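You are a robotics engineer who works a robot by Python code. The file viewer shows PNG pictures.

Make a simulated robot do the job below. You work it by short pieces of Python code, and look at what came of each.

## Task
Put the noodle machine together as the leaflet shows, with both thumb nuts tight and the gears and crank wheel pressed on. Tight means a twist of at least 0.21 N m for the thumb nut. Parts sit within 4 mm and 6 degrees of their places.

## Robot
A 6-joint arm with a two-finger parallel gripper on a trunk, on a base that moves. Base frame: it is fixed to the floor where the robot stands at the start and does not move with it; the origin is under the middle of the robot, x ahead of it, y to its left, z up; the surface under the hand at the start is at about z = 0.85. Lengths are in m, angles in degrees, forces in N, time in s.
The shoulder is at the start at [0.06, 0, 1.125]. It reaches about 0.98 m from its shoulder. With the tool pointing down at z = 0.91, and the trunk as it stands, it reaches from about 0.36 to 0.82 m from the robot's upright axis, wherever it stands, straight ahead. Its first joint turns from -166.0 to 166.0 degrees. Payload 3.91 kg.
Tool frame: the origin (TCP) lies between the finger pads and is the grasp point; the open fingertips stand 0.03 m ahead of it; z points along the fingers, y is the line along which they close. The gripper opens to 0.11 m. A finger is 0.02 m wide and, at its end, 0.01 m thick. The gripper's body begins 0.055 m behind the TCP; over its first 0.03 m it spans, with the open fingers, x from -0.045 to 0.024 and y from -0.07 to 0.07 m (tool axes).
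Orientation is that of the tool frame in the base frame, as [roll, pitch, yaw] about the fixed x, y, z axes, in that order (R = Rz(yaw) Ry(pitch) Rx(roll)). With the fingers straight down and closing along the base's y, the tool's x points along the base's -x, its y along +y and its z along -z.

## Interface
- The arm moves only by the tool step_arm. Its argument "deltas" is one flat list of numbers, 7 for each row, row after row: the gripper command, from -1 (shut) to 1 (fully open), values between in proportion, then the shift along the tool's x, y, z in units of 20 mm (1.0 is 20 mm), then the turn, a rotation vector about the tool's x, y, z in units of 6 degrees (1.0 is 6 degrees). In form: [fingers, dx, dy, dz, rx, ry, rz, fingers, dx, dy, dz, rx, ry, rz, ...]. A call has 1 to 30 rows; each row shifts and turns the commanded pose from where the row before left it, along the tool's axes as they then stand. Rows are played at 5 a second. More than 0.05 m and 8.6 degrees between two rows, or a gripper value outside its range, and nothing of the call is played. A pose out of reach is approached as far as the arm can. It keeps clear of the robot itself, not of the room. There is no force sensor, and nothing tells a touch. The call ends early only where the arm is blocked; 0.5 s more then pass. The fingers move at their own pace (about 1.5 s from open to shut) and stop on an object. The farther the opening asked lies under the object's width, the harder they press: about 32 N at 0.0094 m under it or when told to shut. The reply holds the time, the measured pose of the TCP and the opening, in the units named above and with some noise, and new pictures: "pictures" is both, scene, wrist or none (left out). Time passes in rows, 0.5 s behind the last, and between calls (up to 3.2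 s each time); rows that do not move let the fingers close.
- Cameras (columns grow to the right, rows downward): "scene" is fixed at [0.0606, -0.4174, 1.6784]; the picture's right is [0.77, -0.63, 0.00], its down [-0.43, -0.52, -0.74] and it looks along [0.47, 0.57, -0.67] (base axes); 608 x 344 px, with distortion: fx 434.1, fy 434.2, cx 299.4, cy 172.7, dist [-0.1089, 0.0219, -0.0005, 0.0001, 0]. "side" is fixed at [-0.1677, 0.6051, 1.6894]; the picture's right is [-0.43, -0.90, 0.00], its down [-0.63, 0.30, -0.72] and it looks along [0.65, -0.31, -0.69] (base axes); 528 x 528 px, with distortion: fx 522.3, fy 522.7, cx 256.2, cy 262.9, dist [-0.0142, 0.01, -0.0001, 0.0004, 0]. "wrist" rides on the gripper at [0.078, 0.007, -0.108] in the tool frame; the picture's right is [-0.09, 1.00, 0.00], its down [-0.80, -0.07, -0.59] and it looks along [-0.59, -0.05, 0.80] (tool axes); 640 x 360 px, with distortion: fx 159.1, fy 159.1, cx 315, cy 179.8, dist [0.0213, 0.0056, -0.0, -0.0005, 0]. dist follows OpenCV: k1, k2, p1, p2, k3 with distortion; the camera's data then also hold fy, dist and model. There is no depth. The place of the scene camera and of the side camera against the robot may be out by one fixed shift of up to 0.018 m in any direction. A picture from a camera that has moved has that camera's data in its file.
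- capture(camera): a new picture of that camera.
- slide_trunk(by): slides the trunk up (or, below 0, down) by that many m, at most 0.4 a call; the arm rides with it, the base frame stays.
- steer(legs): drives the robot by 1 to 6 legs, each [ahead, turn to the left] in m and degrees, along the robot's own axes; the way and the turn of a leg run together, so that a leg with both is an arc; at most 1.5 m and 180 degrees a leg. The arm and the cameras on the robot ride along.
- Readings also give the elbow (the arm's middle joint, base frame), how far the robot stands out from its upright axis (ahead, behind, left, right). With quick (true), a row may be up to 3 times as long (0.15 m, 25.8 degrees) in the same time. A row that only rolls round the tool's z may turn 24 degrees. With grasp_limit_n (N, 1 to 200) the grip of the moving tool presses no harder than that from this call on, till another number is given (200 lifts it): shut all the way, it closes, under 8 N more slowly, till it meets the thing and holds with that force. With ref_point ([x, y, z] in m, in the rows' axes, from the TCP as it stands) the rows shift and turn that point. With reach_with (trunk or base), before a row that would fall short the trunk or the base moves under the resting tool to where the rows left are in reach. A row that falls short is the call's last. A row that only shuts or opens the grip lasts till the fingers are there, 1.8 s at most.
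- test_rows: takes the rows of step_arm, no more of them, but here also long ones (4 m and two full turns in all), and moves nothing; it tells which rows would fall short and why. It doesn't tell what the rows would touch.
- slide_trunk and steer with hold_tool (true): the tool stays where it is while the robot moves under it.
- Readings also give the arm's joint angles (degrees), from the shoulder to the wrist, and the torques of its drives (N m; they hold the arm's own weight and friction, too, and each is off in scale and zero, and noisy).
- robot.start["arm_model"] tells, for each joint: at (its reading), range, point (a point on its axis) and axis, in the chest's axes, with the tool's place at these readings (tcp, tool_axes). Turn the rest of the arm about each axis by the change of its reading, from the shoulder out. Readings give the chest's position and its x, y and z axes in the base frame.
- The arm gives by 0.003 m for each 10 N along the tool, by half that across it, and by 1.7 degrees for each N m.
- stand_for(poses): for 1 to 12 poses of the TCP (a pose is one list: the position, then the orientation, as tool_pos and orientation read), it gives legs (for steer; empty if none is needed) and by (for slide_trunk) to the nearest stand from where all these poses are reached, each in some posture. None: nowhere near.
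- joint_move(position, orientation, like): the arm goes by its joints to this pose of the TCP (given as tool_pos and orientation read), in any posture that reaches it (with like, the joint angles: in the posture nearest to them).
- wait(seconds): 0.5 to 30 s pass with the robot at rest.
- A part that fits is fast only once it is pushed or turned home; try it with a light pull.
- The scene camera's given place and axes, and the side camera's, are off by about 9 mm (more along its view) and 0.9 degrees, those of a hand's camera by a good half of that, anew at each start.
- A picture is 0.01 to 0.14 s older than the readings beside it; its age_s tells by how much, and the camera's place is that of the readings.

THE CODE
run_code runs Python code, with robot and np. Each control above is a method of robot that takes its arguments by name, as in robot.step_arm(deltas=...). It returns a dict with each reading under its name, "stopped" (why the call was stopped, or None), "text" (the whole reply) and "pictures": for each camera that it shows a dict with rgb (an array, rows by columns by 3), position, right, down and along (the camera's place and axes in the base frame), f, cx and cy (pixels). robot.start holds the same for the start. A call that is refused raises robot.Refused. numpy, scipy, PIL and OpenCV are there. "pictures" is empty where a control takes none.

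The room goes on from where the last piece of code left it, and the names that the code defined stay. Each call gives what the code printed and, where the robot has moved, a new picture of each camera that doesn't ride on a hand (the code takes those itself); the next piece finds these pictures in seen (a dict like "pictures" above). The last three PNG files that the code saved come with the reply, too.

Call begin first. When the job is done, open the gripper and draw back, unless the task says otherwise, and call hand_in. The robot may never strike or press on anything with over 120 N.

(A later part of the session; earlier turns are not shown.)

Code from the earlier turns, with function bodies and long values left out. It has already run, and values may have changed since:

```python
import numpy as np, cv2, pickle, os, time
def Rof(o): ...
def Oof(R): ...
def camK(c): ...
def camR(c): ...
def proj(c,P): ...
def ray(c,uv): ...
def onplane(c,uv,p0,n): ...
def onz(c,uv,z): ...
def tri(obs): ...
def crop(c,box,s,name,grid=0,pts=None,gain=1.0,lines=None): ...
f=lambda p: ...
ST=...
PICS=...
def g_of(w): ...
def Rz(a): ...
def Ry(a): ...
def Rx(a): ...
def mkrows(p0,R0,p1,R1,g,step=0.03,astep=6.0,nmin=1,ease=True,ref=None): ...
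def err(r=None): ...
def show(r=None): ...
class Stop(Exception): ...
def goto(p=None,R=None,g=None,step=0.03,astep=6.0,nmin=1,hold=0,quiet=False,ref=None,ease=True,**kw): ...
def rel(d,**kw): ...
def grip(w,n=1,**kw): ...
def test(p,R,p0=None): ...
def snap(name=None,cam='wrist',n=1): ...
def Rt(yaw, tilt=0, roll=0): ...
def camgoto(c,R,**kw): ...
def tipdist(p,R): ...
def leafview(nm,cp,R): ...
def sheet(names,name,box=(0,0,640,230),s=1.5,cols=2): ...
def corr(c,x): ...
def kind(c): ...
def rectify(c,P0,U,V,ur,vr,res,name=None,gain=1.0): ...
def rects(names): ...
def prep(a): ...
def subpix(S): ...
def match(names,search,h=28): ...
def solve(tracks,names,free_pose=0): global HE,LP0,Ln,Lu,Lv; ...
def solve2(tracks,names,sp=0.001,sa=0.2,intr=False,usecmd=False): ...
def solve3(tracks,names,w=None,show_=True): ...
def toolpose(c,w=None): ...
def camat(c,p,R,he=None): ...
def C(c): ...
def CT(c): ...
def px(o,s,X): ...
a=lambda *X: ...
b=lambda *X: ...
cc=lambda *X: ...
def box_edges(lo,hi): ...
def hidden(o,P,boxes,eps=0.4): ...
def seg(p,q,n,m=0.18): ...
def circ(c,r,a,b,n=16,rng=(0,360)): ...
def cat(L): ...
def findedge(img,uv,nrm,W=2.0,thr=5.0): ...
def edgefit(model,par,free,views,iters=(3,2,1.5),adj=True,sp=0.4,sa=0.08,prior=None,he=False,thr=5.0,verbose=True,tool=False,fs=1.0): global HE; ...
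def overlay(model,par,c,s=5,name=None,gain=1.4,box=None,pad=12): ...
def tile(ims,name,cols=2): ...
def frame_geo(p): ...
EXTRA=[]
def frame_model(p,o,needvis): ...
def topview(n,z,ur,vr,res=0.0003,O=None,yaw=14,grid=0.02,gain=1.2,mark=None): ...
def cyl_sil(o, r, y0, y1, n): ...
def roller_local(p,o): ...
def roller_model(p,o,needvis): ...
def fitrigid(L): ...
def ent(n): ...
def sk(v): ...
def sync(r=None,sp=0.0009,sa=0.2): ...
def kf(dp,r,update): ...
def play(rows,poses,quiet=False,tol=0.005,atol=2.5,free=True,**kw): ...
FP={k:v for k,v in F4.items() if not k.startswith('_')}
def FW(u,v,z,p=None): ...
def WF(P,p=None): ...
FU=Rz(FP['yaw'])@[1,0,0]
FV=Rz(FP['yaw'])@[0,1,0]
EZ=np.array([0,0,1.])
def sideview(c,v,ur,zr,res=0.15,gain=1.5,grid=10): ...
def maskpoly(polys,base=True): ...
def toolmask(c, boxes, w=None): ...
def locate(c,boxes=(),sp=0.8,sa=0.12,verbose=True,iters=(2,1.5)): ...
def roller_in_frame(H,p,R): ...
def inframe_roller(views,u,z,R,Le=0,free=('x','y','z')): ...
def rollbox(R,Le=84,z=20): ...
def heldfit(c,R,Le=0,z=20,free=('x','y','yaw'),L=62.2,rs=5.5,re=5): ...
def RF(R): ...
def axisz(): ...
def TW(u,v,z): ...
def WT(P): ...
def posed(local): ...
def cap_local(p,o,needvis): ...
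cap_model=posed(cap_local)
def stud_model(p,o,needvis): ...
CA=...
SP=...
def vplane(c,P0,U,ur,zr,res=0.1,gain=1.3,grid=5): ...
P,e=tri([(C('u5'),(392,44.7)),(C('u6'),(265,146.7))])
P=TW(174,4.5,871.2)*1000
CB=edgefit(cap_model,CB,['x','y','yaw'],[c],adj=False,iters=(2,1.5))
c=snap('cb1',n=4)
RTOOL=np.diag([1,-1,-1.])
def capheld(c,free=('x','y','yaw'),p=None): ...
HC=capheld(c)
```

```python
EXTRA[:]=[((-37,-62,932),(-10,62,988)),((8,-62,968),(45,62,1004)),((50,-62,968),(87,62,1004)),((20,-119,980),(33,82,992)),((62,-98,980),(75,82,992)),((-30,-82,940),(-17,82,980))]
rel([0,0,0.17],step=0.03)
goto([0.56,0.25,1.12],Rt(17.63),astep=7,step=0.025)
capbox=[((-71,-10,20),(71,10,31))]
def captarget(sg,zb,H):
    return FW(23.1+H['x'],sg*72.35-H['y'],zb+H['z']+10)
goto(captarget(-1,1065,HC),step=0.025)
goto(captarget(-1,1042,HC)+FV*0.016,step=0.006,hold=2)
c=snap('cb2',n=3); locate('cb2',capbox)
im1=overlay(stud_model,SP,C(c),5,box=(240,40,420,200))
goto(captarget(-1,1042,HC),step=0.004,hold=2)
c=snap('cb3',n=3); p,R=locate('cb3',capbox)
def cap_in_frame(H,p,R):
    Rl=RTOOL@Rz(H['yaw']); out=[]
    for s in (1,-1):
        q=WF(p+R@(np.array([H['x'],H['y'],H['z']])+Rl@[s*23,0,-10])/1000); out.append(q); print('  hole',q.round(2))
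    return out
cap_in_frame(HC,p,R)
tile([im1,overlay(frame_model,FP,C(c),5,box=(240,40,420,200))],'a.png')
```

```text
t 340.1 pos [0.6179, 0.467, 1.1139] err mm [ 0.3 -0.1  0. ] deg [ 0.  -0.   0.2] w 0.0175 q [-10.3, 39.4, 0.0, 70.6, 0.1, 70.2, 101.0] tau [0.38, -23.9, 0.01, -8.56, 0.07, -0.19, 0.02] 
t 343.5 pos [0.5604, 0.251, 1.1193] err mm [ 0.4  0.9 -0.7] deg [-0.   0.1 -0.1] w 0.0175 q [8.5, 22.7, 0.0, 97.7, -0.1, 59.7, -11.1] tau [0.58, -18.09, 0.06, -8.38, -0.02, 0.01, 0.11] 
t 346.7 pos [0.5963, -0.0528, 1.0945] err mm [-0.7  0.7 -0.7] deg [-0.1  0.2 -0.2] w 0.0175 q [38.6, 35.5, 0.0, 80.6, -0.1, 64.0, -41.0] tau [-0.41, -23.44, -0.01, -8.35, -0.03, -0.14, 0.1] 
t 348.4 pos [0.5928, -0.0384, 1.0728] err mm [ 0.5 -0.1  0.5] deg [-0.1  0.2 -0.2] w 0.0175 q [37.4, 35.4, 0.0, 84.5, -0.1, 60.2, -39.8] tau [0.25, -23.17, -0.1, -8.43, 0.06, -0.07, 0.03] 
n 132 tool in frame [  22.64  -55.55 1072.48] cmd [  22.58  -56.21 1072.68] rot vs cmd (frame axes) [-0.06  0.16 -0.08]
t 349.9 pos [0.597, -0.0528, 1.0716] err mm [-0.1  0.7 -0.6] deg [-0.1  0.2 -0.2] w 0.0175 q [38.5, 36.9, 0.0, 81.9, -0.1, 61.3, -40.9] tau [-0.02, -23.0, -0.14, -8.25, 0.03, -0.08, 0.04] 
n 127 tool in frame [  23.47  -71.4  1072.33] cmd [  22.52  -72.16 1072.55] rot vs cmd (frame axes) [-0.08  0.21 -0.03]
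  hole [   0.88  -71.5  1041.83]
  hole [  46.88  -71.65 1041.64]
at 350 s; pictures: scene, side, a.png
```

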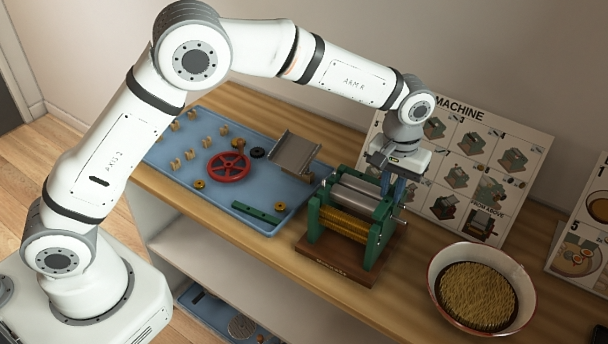

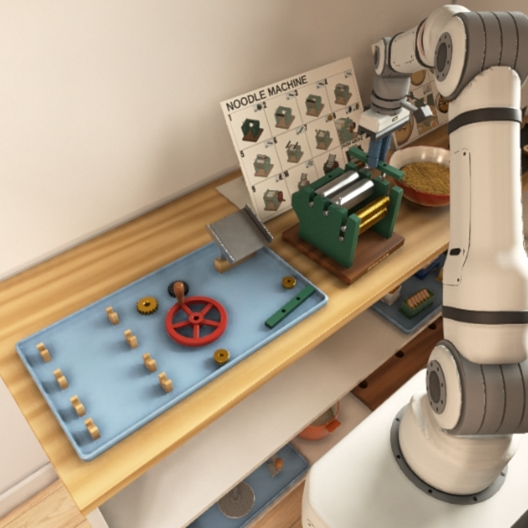

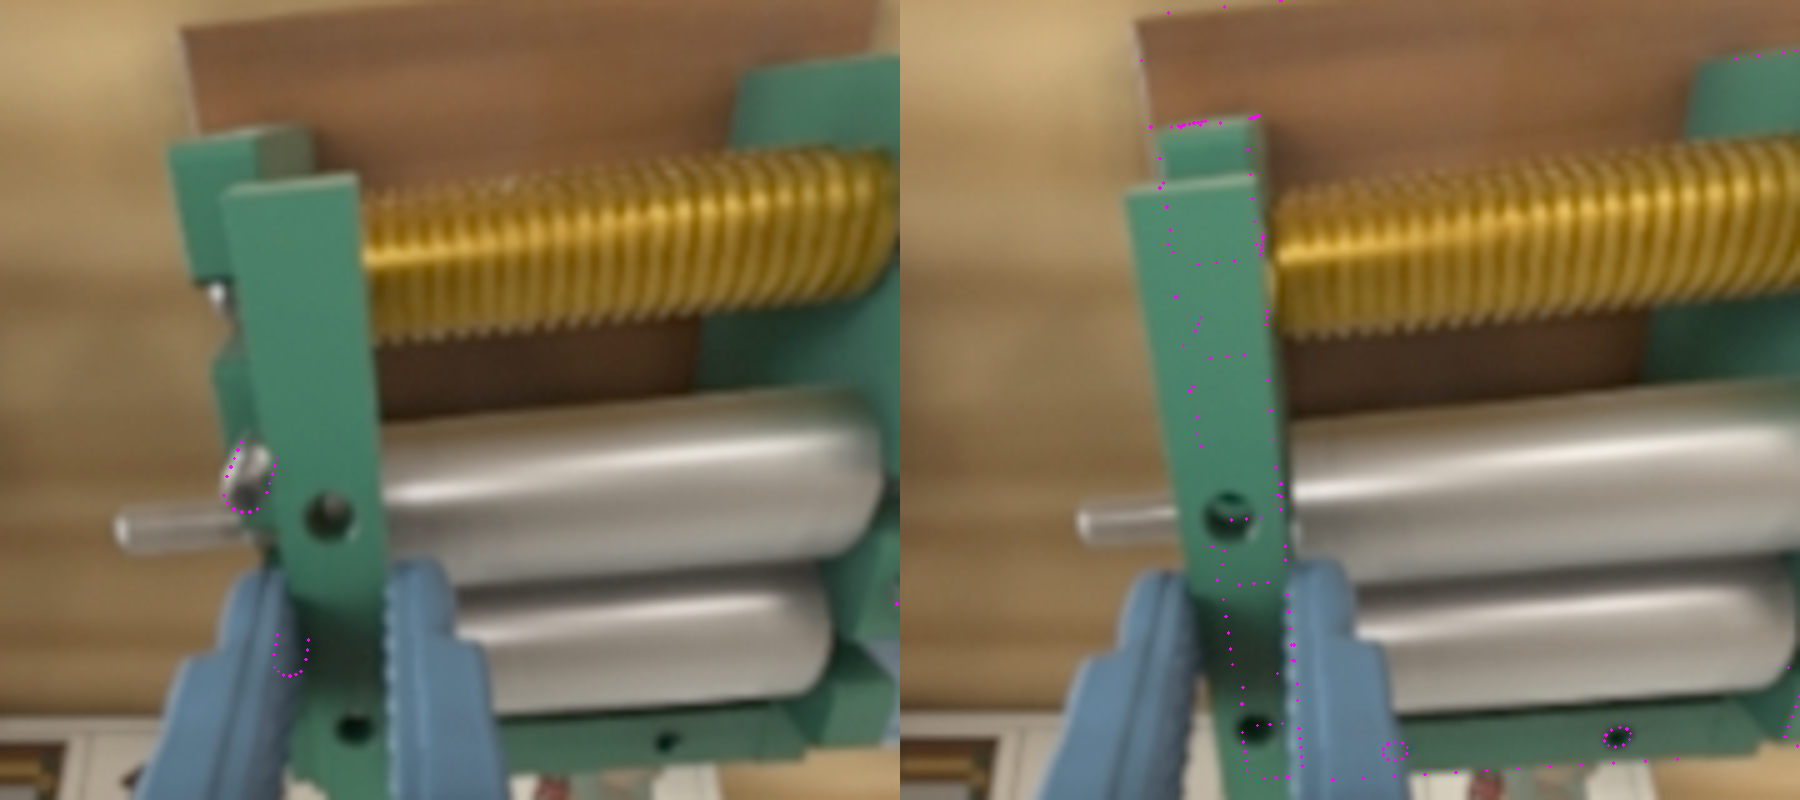

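```python
goto(ST['p']-FU*0.0005-FV*0.0007-EZ*0.002,free=False,hold=1)
def descend(dz,step=0.002,lim=2.6,d=None):
    d=-EZ if d is None else np.array(d)
    n=int(round(dz/step))
    for i in range(n):
        r=rel(d*dz/n,free=False,tol=0.012,quiet=True); e,a=err(r); lag=-(e@d)
        print('cmd',WF(ST['p']).round(1),'read',WF(r['tool_pos']).round(1),'lag %.1f'%lag,'rot',a.round(1),'tau',r['joint torques'],'w',r['width'])
        if lag>lim: return False
    return True
ok=descend(0.028); print(ok)
c=snap('cb4',n=3); crop(c,(240,40,420,200),6,'a.png');
```

```text
t 350.5 pos [0.597, -0.0541, 1.07] err mm [ 0.2  0.2 -0.2] deg [-0.   0.1 -0.2] w 0.0175 q [38.6, 37.0, 0.0, 82.0, -0.1, 61.1, -41.0] tau [0.38, -23.25, 0.16, -8.2, 0.1, -0.12, 0.01] 
cmd [  22.   -72.9 1068.5] read [  22.4  -73.4 1067.3] lag -1.2 rot [-0.1  0.2 -0.2] tau [0.21, -23.09, 0.03, -8.83, 0.06, -0.01, 0.03] w 0.0175
cmd [  22.   -72.9 1066.5] read [  22.   -72.2 1065.8] lag -0.7 rot [-0.1  0.2 -0.2] tau [0.2, -22.73, -0.01, -8.34, 0.02, -0.12, 0.06] w 0.0175
cmd [  22.   -72.9 1064.5] read [  22.   -72.6 1065. ] lag 0.5 rot [-0.1  0.2 -0.2] tau [0.94, -23.33, -0.06, -8.19, 0.05, -0.15, 0.03] w 0.0175
cmd [  22.   -72.9 1062.5] read [  21.9  -72.7 1062.2] lag -0.3 rot [-0.1  0.2 -0.2] tau [0.16, -23.13, -0.06, -8.25, 0.08, -0.15, 0.05] w 0.0175
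cmd [  22.   -72.9 1060.5] read [  22.7  -73.2 1060.6] lag 0.1 rot [-0.1  0.2 -0.2] tau [0.09, -23.29, 0.18, -8.11, 0.04, -0.11, 0.08] w 0.0175
cmd [  22.   -72.9 1058.5] read [  23.1  -71.3 1057.9] lag -0.6 rot [-0.1  0.  -0.2] tau [0.19, -23.0, 0.1, -8.04, 0.03, -0.12, 0.05] w 0.0175
cmd [  22.   -72.9 1056.5] read [  22.6  -72.1 1055.7] lag -0.8 rot [-0.1  0.2 -0.2] tau [0.09, -23.24, 0.15, -8.12, 0.04, -0.16, 0.02] w 0.0175
cmd [  22.   -72.9 1054.5] read [  23.9  -72.1 1053.6] lag -0.9 rot [-0.1  0.2 -0.2] tau [0.35, -23.29, 0.22, -8.02, 0.08, -0.14, 0.05] w 0.0175
cmd [  22.   -72.9 1052.5] read [  21.9  -73.2 1051.4] lag -1.1 rot [-0.1  0.2 -0.2] tau [-0.2, -23.79, -0.03, -8.29, -0.04, -0.13, 0.07] w 0.0175
cmd [  22.   -72.9 1050.5] read [  22.7  -71.7 1049.7] lag -0.8 rot [-0.1  0.2 -0.2] tau [-0.28, -23.7, 0.06, -8.69, 0.0, -0.08, 0.09] w 0.0175
cmd [  22.   -72.9 1048.5] read [  23.1  -71.9 1049.2] lag 0.7 rot [-0.1  0.2 -0.2] tau [0.1, -23.03, -0.01, -8.05, 0.03, -0.16, 0.07] w 0.0175
cmd [  22.   -72.9 1046.5] read [  22.8  -72.2 1046.6] lag 0.1 rot [-0.1  0.2 -0.2] tau [0.18, -23.22, 0.2, -7.89, 0.02, -0.14, 0.08] w 0.0175
cmd [  22.   -72.9 1044.5] read [  23.7  -71.4 1044.1] lag -0.4 rot [-0.   0.1 -0.2] tau [-0.08, -22.85, -0.1, -8.55, -0.05, 0.02, 0.1] w 0.0175
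cmd [  22.   -72.9 1042.5] read [  23.7  -71.4 1044.1] lag 1.6 rot [-0.1  0.  -0.2] tau [-0.18, -20.69, 0.04, -7.23, -0.23, 0.13, 0.14] w 0.0175
True
at 358 s; pictures: scene, side, a.png
```

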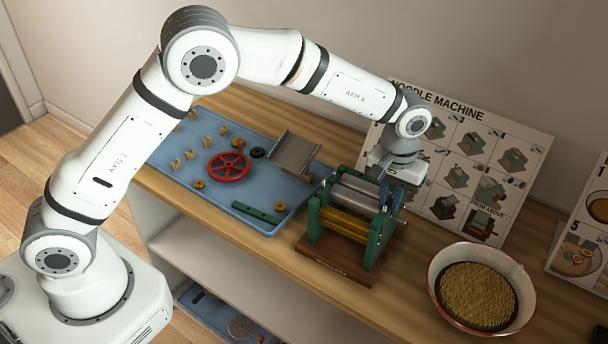

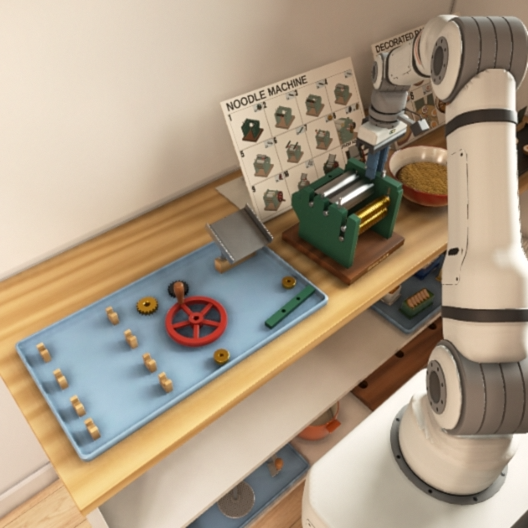

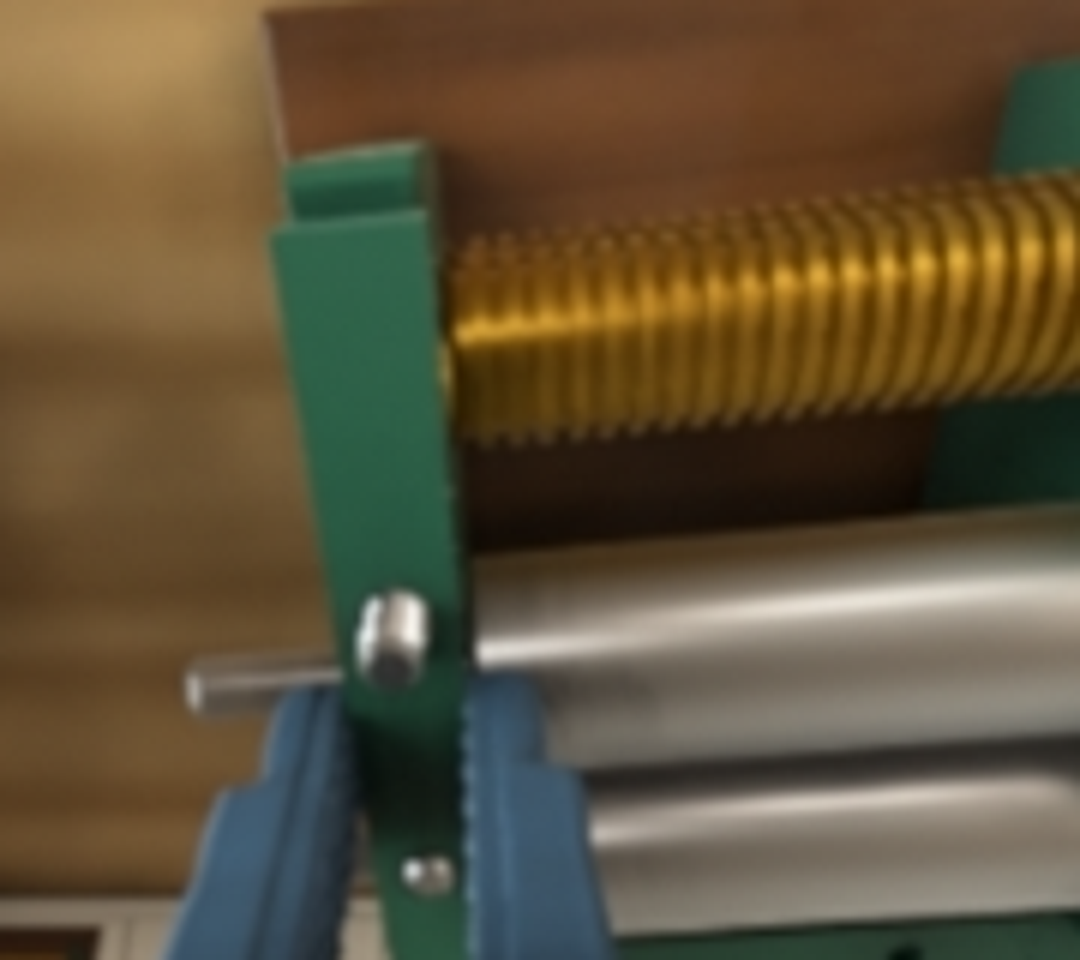

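```python
descend(0.002,step=0.001,lim=5)
rel([0,0,0.003],free=False,tol=0.01)
grip(0.03,free=False)
rel([0,0,0.05],step=0.01)
goto(FW(15,-75,1100),Rt(-72.4,35),astep=7,g=1.0) if False else None
goto(FW(30,-20,1110),Rt(17.6),g=1.0)
goto(FW(30,-105,1105),Rt(-72.4,35),astep=7,hold=2)
c=snap('cb5',n=4); locate('cb5')
tile([sideview(C(c),-63.3,(-60,110),(990,1050),0.1),crop(c,(200,0,440,150),7,None,gain=1.4)],'a.png',1)
```

```text
cmd [  22.   -72.9 1041.5] read [  23.7  -71.4 1044.1] lag 2.6 rot [-0.1  0.  -0.2] tau [1.65, -19.05, -0.11, -6.11, -0.44, 0.1, 0.15] w 0.0175
cmd [  22.   -72.9 1040.5] read [  23.5  -71.4 1044.1] lag 3.6 rot [-0.1  0.  -0.2] tau [0.66, -18.37, -0.05, -4.05, -0.18, 0.26, 0.01] w 0.0175
t 358.9 pos [0.5978, -0.0525, 1.0438] err mm [1.  1.8 0.6] deg [-0.   0.1 -0.2] w 0.0175 q [38.5, 38.6, 0.0, 83.5, -0.1, 57.9, -41.0] tau [0.35, -22.58, -0.1, -7.82, 0.22, -0.22, 0.08] 
t 359.7 pos [0.5984, -0.0526, 1.0426] err mm [ 1.6  1.7 -0.6] deg [-0.1  0.  -0.2] w 0.0304 q [38.5, 38.7, 0.0, 83.5, -0.1, 57.8, -40.9] tau [0.38, -22.62, 0.19, -7.41, 0.04, -0.08, 0.04] 
t 361.2 pos [0.5964, -0.0543, 1.0922] err mm [-0.3  0.  -0.9] deg [-0.1  0.  -0.2] w 0.0304 q [38.6, 35.7, 0.0, 80.6, -0.1, 63.7, -41.0] tau [0.51, -21.62, -0.01, -8.04, 0.05, 0.02, 0.04] 
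t 362.3 pos [0.5882, -0.0015, 1.1099] err mm [-0.2  0.   0.2] deg [-0.1  0.3 -0.2] w 0.0953 q [34.1, 31.0, 0.0, 85.9, -0.2, 63.3, -36.5] tau [0.41, -20.53, 0.02, -8.03, 0.12, -0.08, 0.02] 
t 365.8 pos [0.6134, -0.0827, 1.105] err mm [-0.7 -0.2  0.3] deg [ 0.  -0.1 -0.1] w 0.1099 q [31.6, 31.1, 0.0, 92.9, -43.5, 43.5, 85.0] tau [0.23, -20.96, 0.42, -7.46, -0.49, -0.21, 0.06] 
n 16 tool in frame [  30.61 -105.37 1104.39] cmd [  29.89 -104.98 1105.03] rot vs cmd (frame axes) [-0.03 -0.2  -0.08]
at 366 s; pictures: scene, side
```

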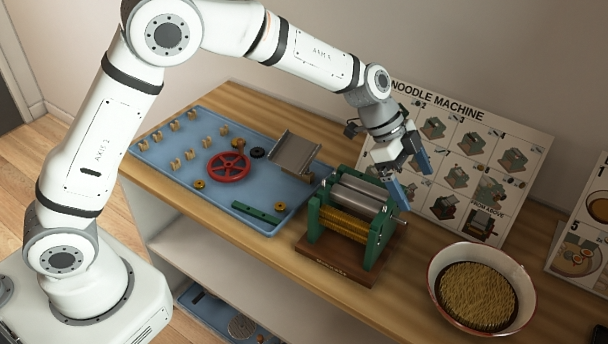

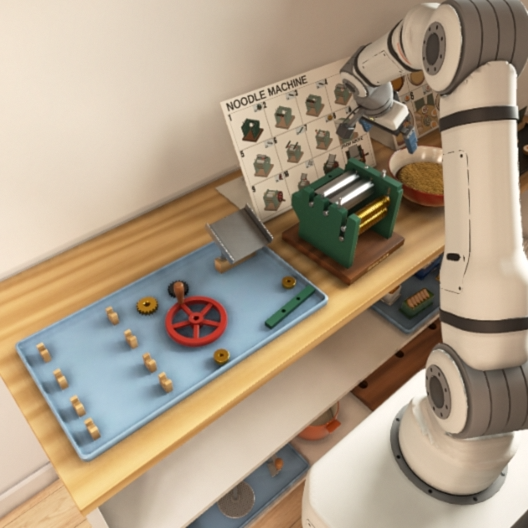

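View /workdir/runs/start0/a.png

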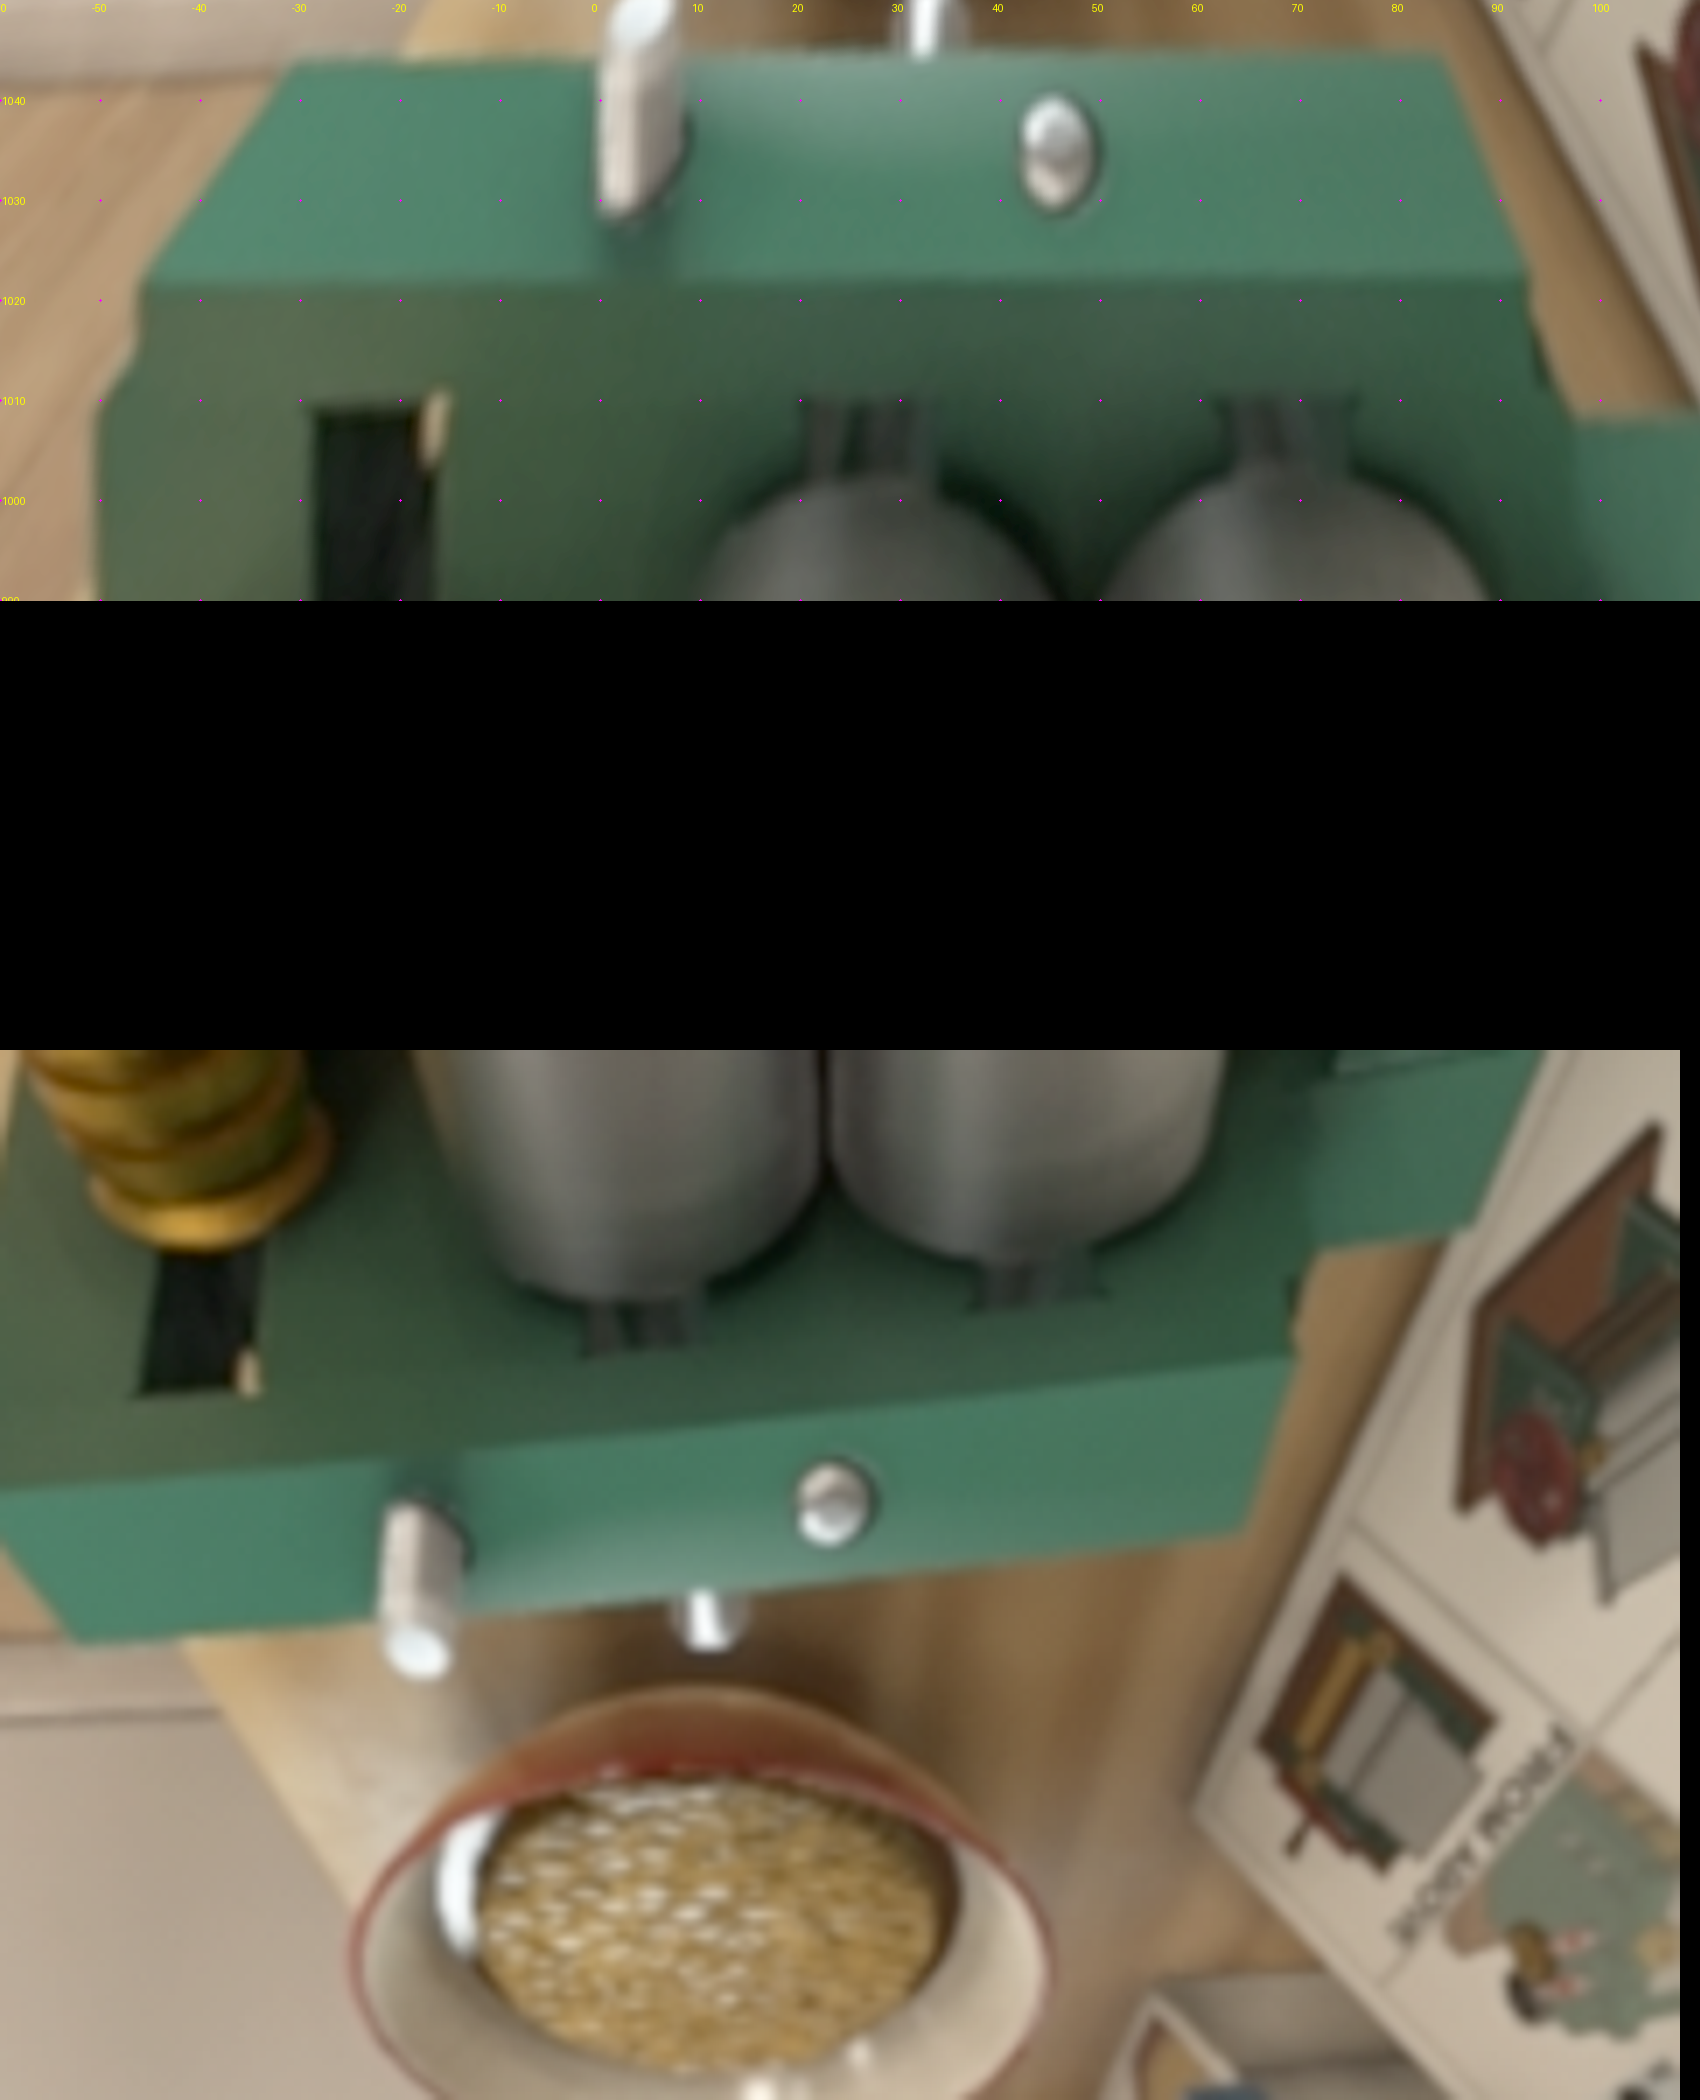

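```python
EXTRA.append(((-47,-81.5,1010),(93,-63.3,1022.5)))
goto(FW(0,0,1130),Rt(-68.6),astep=7,g=g_of(0.028))
cA=np.array([CA['x'],CA['y'],0])/1000
goto(cA+[0,0,1.11],step=0.035)
goto(cA+[0,0,0.925],step=0.025,hold=2)
c=snap('ca1',n=3); c['mask']=toolmask(c,[])
CA.update(h=12,r=4.3)
CA=edgefit(cap_model,CA,['x','y','yaw'],[c],adj=False,iters=(2,1.5)); print(WT([CA['x']/1e3,CA['y']/1e3,CA['z']/1e3]))
im1=overlay(cap_model,CA,C(c),5,None,box=(240,40,380,215))
cA2=np.array([CA['x'],CA['y'],0])/1000; assert np.linalg.norm(cA2-cA)<0.002
goto((cA+cA2)/2+[0,0,0.8912],step=0.005,hold=1)
grip(0,free=False); grip(0,2,free=False)
rel([0,0,0.012],step=0.002,free=False,tol=0.008)
rel([0,0,0.04],step=0.01,hold=2)
c=snap('ca2',n=4)
HC=capheld(c,p=dict(x=0,y=0,z=20.1,yaw=0,ry=0,rx=0,R0=RTOOL,L=70,W=9,h=12,d=23,r=4.3,toponly=1)); HC2=capheld(c,('x','y','yaw','z','W','r'),HC)
tile([im1,overlay(cap_model,HC,CT(c),5,None,box=(240,40,380,215))],'a.png')
```

```text
t 367.7 pos [0.554, 0.0091, 1.1302] err mm [0.2 0.6 0.5] deg [-0.1 -0.1  0. ] w 0.028 q [34.3, 24.9, 0.0, 92.5, -0.1, 62.5, 49.3] tau [0.04, -18.53, -0.32, -7.48, 0.11, 0.0, 0.08] 
t 370.0 pos [0.4452, 0.2278, 1.1081] err mm [-0.3  0.3 -1.7] deg [-0.  -0.1 -0. ] w 0.028 q [9.7, 8.7, 0.0, 119.8, -0.3, 51.4, 74.0] tau [0.11, -11.67, 0.05, -7.41, 0.14, 0.0, 0.0] 
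t 372.3 pos [0.4459, 0.2275, 0.9253] err mm [0.3 0.  0.3] deg [-0.  -0.1  0. ] w 0.028 q [9.8, 29.5, 0.0, 127.1, -0.5, 23.4, 74.2] tau [0.06, -16.57, -0.22, -3.74, 0.05, -0.04, 0.05] 
x=444.90(0.10) y=227.23(0.15) yaw=111.26(0.14)
n [64] med px [0.14]
[ -51.5864 -185.8144  871.4185]
t 374.4 pos [0.4465, 0.2284, 0.8901] err mm [ 1.1  1.  -1. ] deg [-0.  -0.1  0. ] w 0.028 q [9.9, 34.3, 0.0, 127.0, -0.6, 18.6, 74.2] tau [0.85, -17.64, 0.21, -3.22, 0.04, -0.11, 0.03] 
t 375.2 pos [0.4453, 0.2268, 0.8908] err mm [-0.1 -0.6 -0.3] deg [-0.1  0.   0. ] w 0.0175 q [10.0, 34.2, 0.0, 127.0, -0.6, 18.8, 74.2] tau [0.29, -16.79, 0.12, -3.86, 0.19, -0.07, -0.02] 
t 375.7 pos [0.4453, 0.2268, 0.8908] err mm [-0.1 -0.6 -0.3] deg [-0.1  0.   0. ] w 0.0175 q [10.0, 34.2, 0.0, 127.0, -0.6, 18.8, 74.1] tau [-0.02, -17.35, 0.14, -3.59, -0.1, -0.11, 0.19] 
t 377.5 pos [0.4451, 0.2279, 0.9029] err mm [-0.3  0.5 -0.2] deg [-0.1  0.   0. ] w 0.0175 q [9.9, 32.4, 0.0, 127.3, -0.5, 20.3, 74.1] tau [0.16, -17.79, -0.04, -3.92, 0.12, -0.1, 0.01] 
t 379.1 pos [0.4458, 0.227, 0.9436] err mm [ 0.4 -0.4  0.5] deg [-0.1  0.   0. ] w 0.0175 q [9.9, 26.9, 0.0, 127.2, -0.4, 25.9, 74.0] tau [-0.19, -17.06, -0.22, -5.23, 0.08, -0.01, 0.1] 
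x=1.08(0.11) y=-0.11(0.12) yaw=-0.18(0.17)
n [41] med px [0.16]
x=1.07(0.14) y=-0.14(0.13) yaw=-0.21(0.17) z=20.19(0.40) W=8.91(0.11) r=4.33(0.14)
n [41] med px [0.13]
at 379 s; pictures: scene, side, a.png
```

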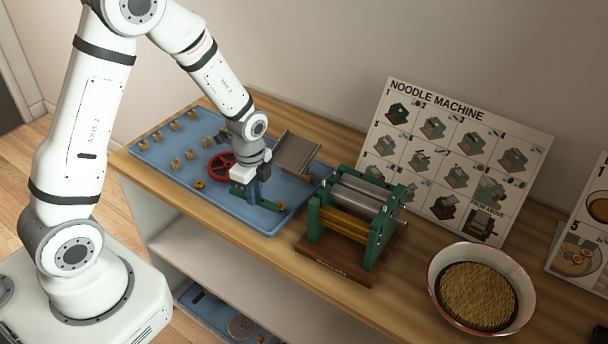

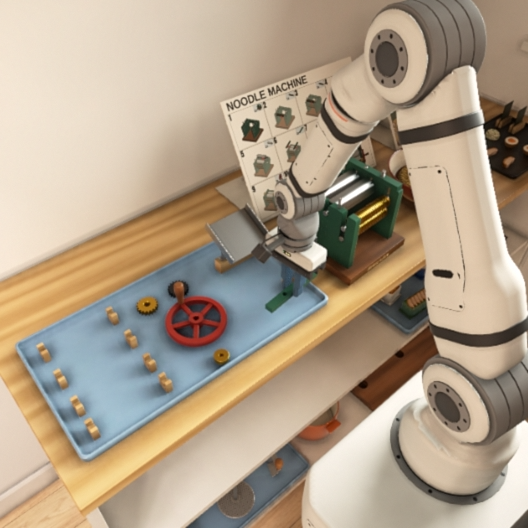

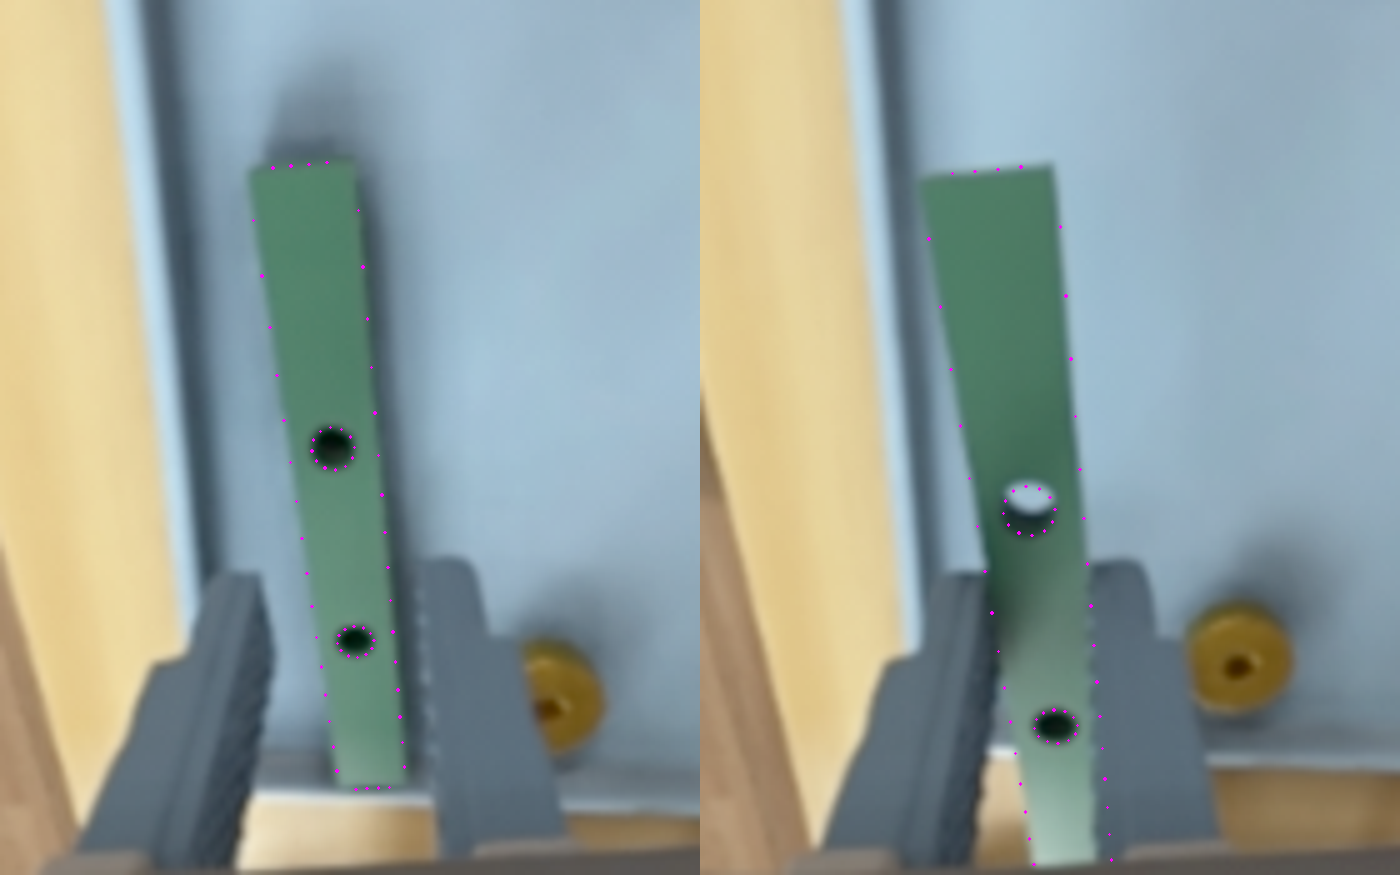

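```python
def captarget(sg,zb,H): return FW(23.1+H['x'],sg*72.35-H['y'],zb+H['z']+12)
rel([0,0,0.17],step=0.03)
goto(captarget(1,1075,HC),Rt(17.63),astep=7,step=0.02)
goto(captarget(1,1042,HC),step=0.006,hold=2)
c=snap('ca3',n=3); p,R=locate('ca3',capbox)
h=cap_in_frame(HC,p,R); e=(h[0]+h[1])[:2]/2-[23.1,72.35]; print(e); assert np.abs(e).max()<2
goto(ST['p']-0.8*(FU*e[0]+FV*e[1])/1000-EZ*0.002,free=False,hold=1)
c=snap('ca4',n=3); p,R=locate('ca4',capbox); h=cap_in_frame(HC,p,R)
ok=descend(0.032); print(ok)
c=snap('ca5',n=3); crop(c,(200,40,380,200),6,'a.png');
```

```text
t 381.1 pos [0.4445, 0.2283, 1.1133] err mm [-0.8  0.8  0.2] deg [-0.  -0.1  0. ] w 0.0175 q [9.9, 8.2, 0.0, 119.6, -0.2, 52.2, 73.8] tau [0.32, -12.45, -0.16, -7.29, 0.08, -0.14, 0.08] 
t 384.3 pos [0.5569, 0.0855, 1.1044] err mm [ 1.8  0.6 -2.2] deg [ 0.2 -0.   0.1] w 0.0175 q [26.7, 23.9, 0.0, 98.2, 0.2, 58.0, -29.5] tau [0.62, -19.61, 0.09, -8.13, 0.05, -0.14, 0.1] 
t 386.1 pos [0.5552, 0.0849, 1.074] err mm [0.3 0.1 0.2] deg [ 0.2 -0.  -0. ] w 0.0175 q [26.7, 26.0, 0.0, 100.4, 0.2, 53.6, -29.4] tau [0.2, -19.49, -0.12, -7.89, 0.06, 0.03, 0.08] 
n 84 tool in frame [  24.94   72.53 1073.67] cmd [  24.2    72.45 1074.11] rot vs cmd (frame axes) [ 0.06  0.07 -0.22]
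  hole [   0.82   72.63 1043.6 ]
  hole [  46.82   72.31 1043.55]
[0.7239 0.1166]
t 386.9 pos [0.5544, 0.0851, 1.0708] err mm [ 0.   0.5 -1. ] deg [ 0.2 -0.  -0. ] w 0.0175 q [26.7, 26.1, 0.0, 100.6, 0.2, 53.3, -29.5] tau [0.43, -19.11, 0.18, -7.9, 0.08, -0.08, 0.02] 
n 87 tool in frame [  24.5    72.17 1071.14] cmd [  23.62   72.36 1072.11] rot vs cmd (frame axes) [ 0.02  0.11 -0.26]
  hole [   0.36   72.26 1041.08]
  hole [  46.36   71.91 1041.  ]
cmd [  23.6   72.4 1070.1] read [  23.2   71.4 1069.4] lag -0.7 rot [ 0.2  0.1 -0. ] tau [0.56, -19.27, 0.07, -8.02, 0.09, -0.08, 0.02] w 0.0175
cmd [  23.6   72.4 1068.1] read [  23.6   71.8 1067.7] lag -0.4 rot [ 0.2 -0.  -0. ] tau [-0.09, -18.81, 0.0, -8.16, 0.05, 0.01, 0.03] w 0.0175
cmd [  23.6   72.4 1066.1] read [  23.7   72.5 1065.9] lag -0.2 rot [ 0.2 -0.  -0. ] tau [0.07, -19.25, -0.08, -7.57, 0.06, -0.12, 0.08] w 0.0175
cmd [  23.6   72.4 1064.1] read [  23.4   71.1 1063.3] lag -0.8 rot [ 0.2 -0.  -0. ] tau [0.16, -19.2, 0.21, -7.63, 0.03, -0.09, 0.07] w 0.0175
cmd [  23.6   72.4 1062.1] read [  23.3   72.6 1061.7] lag -0.4 rot [ 0.2 -0.  -0. ] tau [0.26, -18.91, 0.12, -8.09, 0.18, -0.01, 0.03] w 0.0175
cmd [  23.6   72.4 1060.1] read [  24.2   72.8 1060.3] lag 0.2 rot [ 0.2 -0.  -0. ] tau [0.07, -19.49, 0.04, -7.53, 0.08, -0.14, 0.05] w 0.0175
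cmd [  23.6   72.4 1058.1] read [  23.9   71.9 1058. ] lag -0.1 rot [ 0.2 -0.  -0. ] tau [0.29, -19.44, -0.1, -7.41, 0.05, -0.12, 0.05] w 0.0175
cmd [  23.6   72.4 1056.1] read [  24.7   73.2 1056.4] lag 0.3 rot [ 0.2 -0.  -0. ] tau [0.0, -19.29, -0.15, -7.43, 0.12, -0.16, 0.02] w 0.0175
cmd [  23.6   72.4 1054.1] read [  24.5   73.6 1054.3] lag 0.2 rot [ 0.2 -0.  -0. ] tau [-0.06, -19.21, 0.14, -7.79, 0.0, -0.03, 0.06] w 0.0175
cmd [  23.6   72.4 1052.1] read [  24.6   72.6 1052.1] lag 0.0 rot [ 0.2 -0.  -0. ] tau [-0.44, -19.28, 0.06, -8.17, 0.04, -0.12, 0.09] w 0.0175
cmd [  23.6   72.4 1050.1] read [  22.6   73.2 1049.7] lag -0.4 rot [ 0.2 -0.  -0. ] tau [0.17, -19.11, 0.14, -7.79, 0.06, 0.04, 0.09] w 0.0175
cmd [  23.6   72.4 1048.1] read [  23.8   72.6 1047. ] lag -1.1 rot [ 0.2 -0.  -0. ] tau [0.19, -19.4, -0.08, -7.49, 0.01, -0.11, 0.04] w 0.0175
cmd [  23.6   72.4 1046.1] read [  24.3   72.4 1044.7] lag -1.4 rot [ 0.2 -0.  -0. ] tau [-0.04, -19.54, -0.04, -7.24, 0.03, -0.12, 0.05] w 0.0175
cmd [  23.6   72.4 1044.1] read [  22.4   73.2 1043.6] lag -0.5 rot [ 0.2 -0.  -0. ] tau [0.33, -19.62, 0.04, -7.34, -0.01, 0.0, 0.1] w 0.0175
cmd [  23.6   72.4 1042.1] read [  22.5   73.2 1043.6] lag 1.5 rot [ 0.1 -0.2 -0. ] tau [-0.15, -16.92, -0.06, -6.4, -0.06, -0.03, 0.01] w 0.0175
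cmd [  23.6   72.4 1040.1] read [  22.5   73.3 1043.6] lag 3.5 rot [ 0.1 -0.2 -0. ] tau [-0.06, -14.34, 0.04, -4.98, 0.0, -0.11, 0.14] w 0.0175
False
at 395 s; pictures: scene, side, a.png
```

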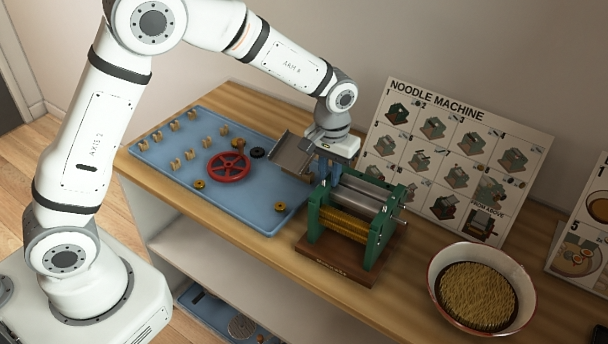

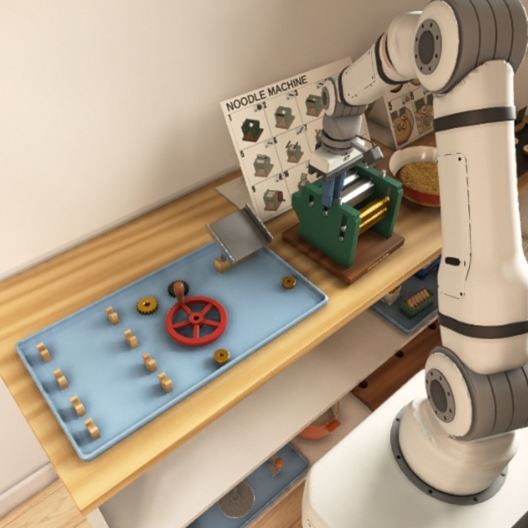

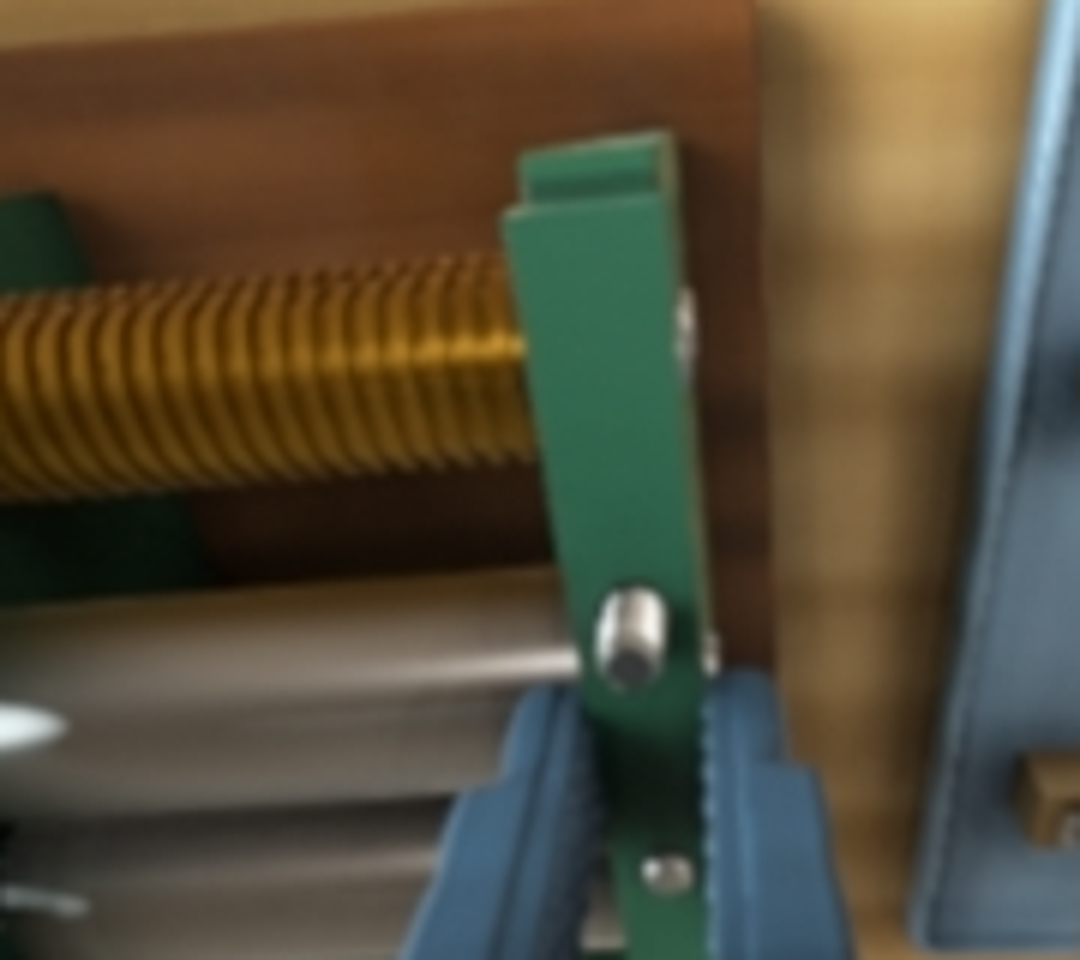

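```python
rel([0,0,0.003],free=False,tol=0.01)
grip(0.03,free=False)
rel([0,0,0.07],step=0.012)
EXTRA.append(((-47,63.3,1010),(93,81.5,1022.5)))
goto(TW(-20,-190,1110),Rt(14),g=g_of(0.06))
goto(TW(-20,-180,950),step=0.025,hold=2); snap('n0',n=4)
lib9=r'''
def nut_local(p,o,needvis):
    N=int(p.get('N',12)); E=[]; a=p['a']; Rv=a/np.cos(np.pi/N); h=p['h']; vis=[]
    for k in range(N):
        t0,t1,tm=(k-.5)*2*np.pi/N,(k+.5)*2*np.pi/N,k*2*np.pi/N; front=o[0]*np.cos(tm)+o[1]*np.sin(tm)>a
        for z in (0,-h):
            E.append(seg((Rv*np.cos(t0),Rv*np.sin(t0),z),(Rv*np.cos(t1),Rv*np.sin(t1),z),3,0.2)); vis+=[(z==0 and (not front or p.get('both',0))) or (z<0 and front and not p.get('toponly'))]*3
    E.append(circ((0,0,0),p['r'],(1,0,0),(0,1,0),12)); vis+=[bool(p.get('hole',1))]*12
    P,T=cat(E); return P,T,np.array(vis,bool)
nut_model=posed(nut_local)
'''
open('lib9.py','w').write(lib9); exec(lib9)
ims=[topview(n,0.875,(-0.022,0.028),(-0.249,-0.199),0.0001,grid=0.01) for n in ('u0','u1','n0')]+[topview(n,0.875,(-0.087,-0.037),(-0.022,0.028),0.0001,grid=0.01) for n in ('u2','u3','t3')]
tile(ims,'a.png',3)
```

```text
t 395.7 pos [0.553, 0.0852, 1.0433] err mm [-1.4  0.6  0.5] deg [ 0.1 -0.2 -0. ] w 0.0175 q [26.7, 28.2, 0.0, 102.2, 0.2, 49.5, -29.5] tau [-0.61, -18.36, 0.08, -6.61, -0.1, 0.31, 0.09] 
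t 396.5 pos [0.5544, 0.0839, 1.0424] err mm [ 0.  -0.7 -0.4] deg [ 0.1 -0.1 -0. ] w 0.0307 q [26.7, 28.3, 0.0, 102.2, 0.1, 49.4, -29.4] tau [0.23, -18.62, 0.05, -7.18, 0.09, -0.05, 0.04] 
t 398.2 pos [0.5541, 0.0846, 1.1138] err mm [-0.2  0.   0.9] deg [ 0.1 -0.2 -0. ] w 0.0307 q [26.7, 23.4, 0.0, 97.9, 0.1, 58.6, -29.4] tau [0.35, -17.33, 0.05, -7.65, 0.05, 0.03, 0.06] 
t 400.1 pos [0.4767, 0.2312, 1.1106] err mm [0.1 0.3 0.5] deg [-0.1  0.2 -0.1] w 0.0596 q [9.7, 12.7, 0.0, 114.4, -0.2, 53.2, -8.6] tau [0.43, -13.78, 0.08, -7.25, 0.12, 0.02, 0.03] 
t 402.5 pos [0.4735, 0.2407, 0.9507] err mm [-0.6  0.2  0.6] deg [-0.   0.2 -0.1] w 0.0596 q [8.5, 28.6, 0.0, 121.6, -0.1, 30.0, -7.5] tau [0.1, -17.31, -0.01, -4.9, -0.01, -0.06, 0.09]
at 402 s; pictures: scene, side, a.png
```

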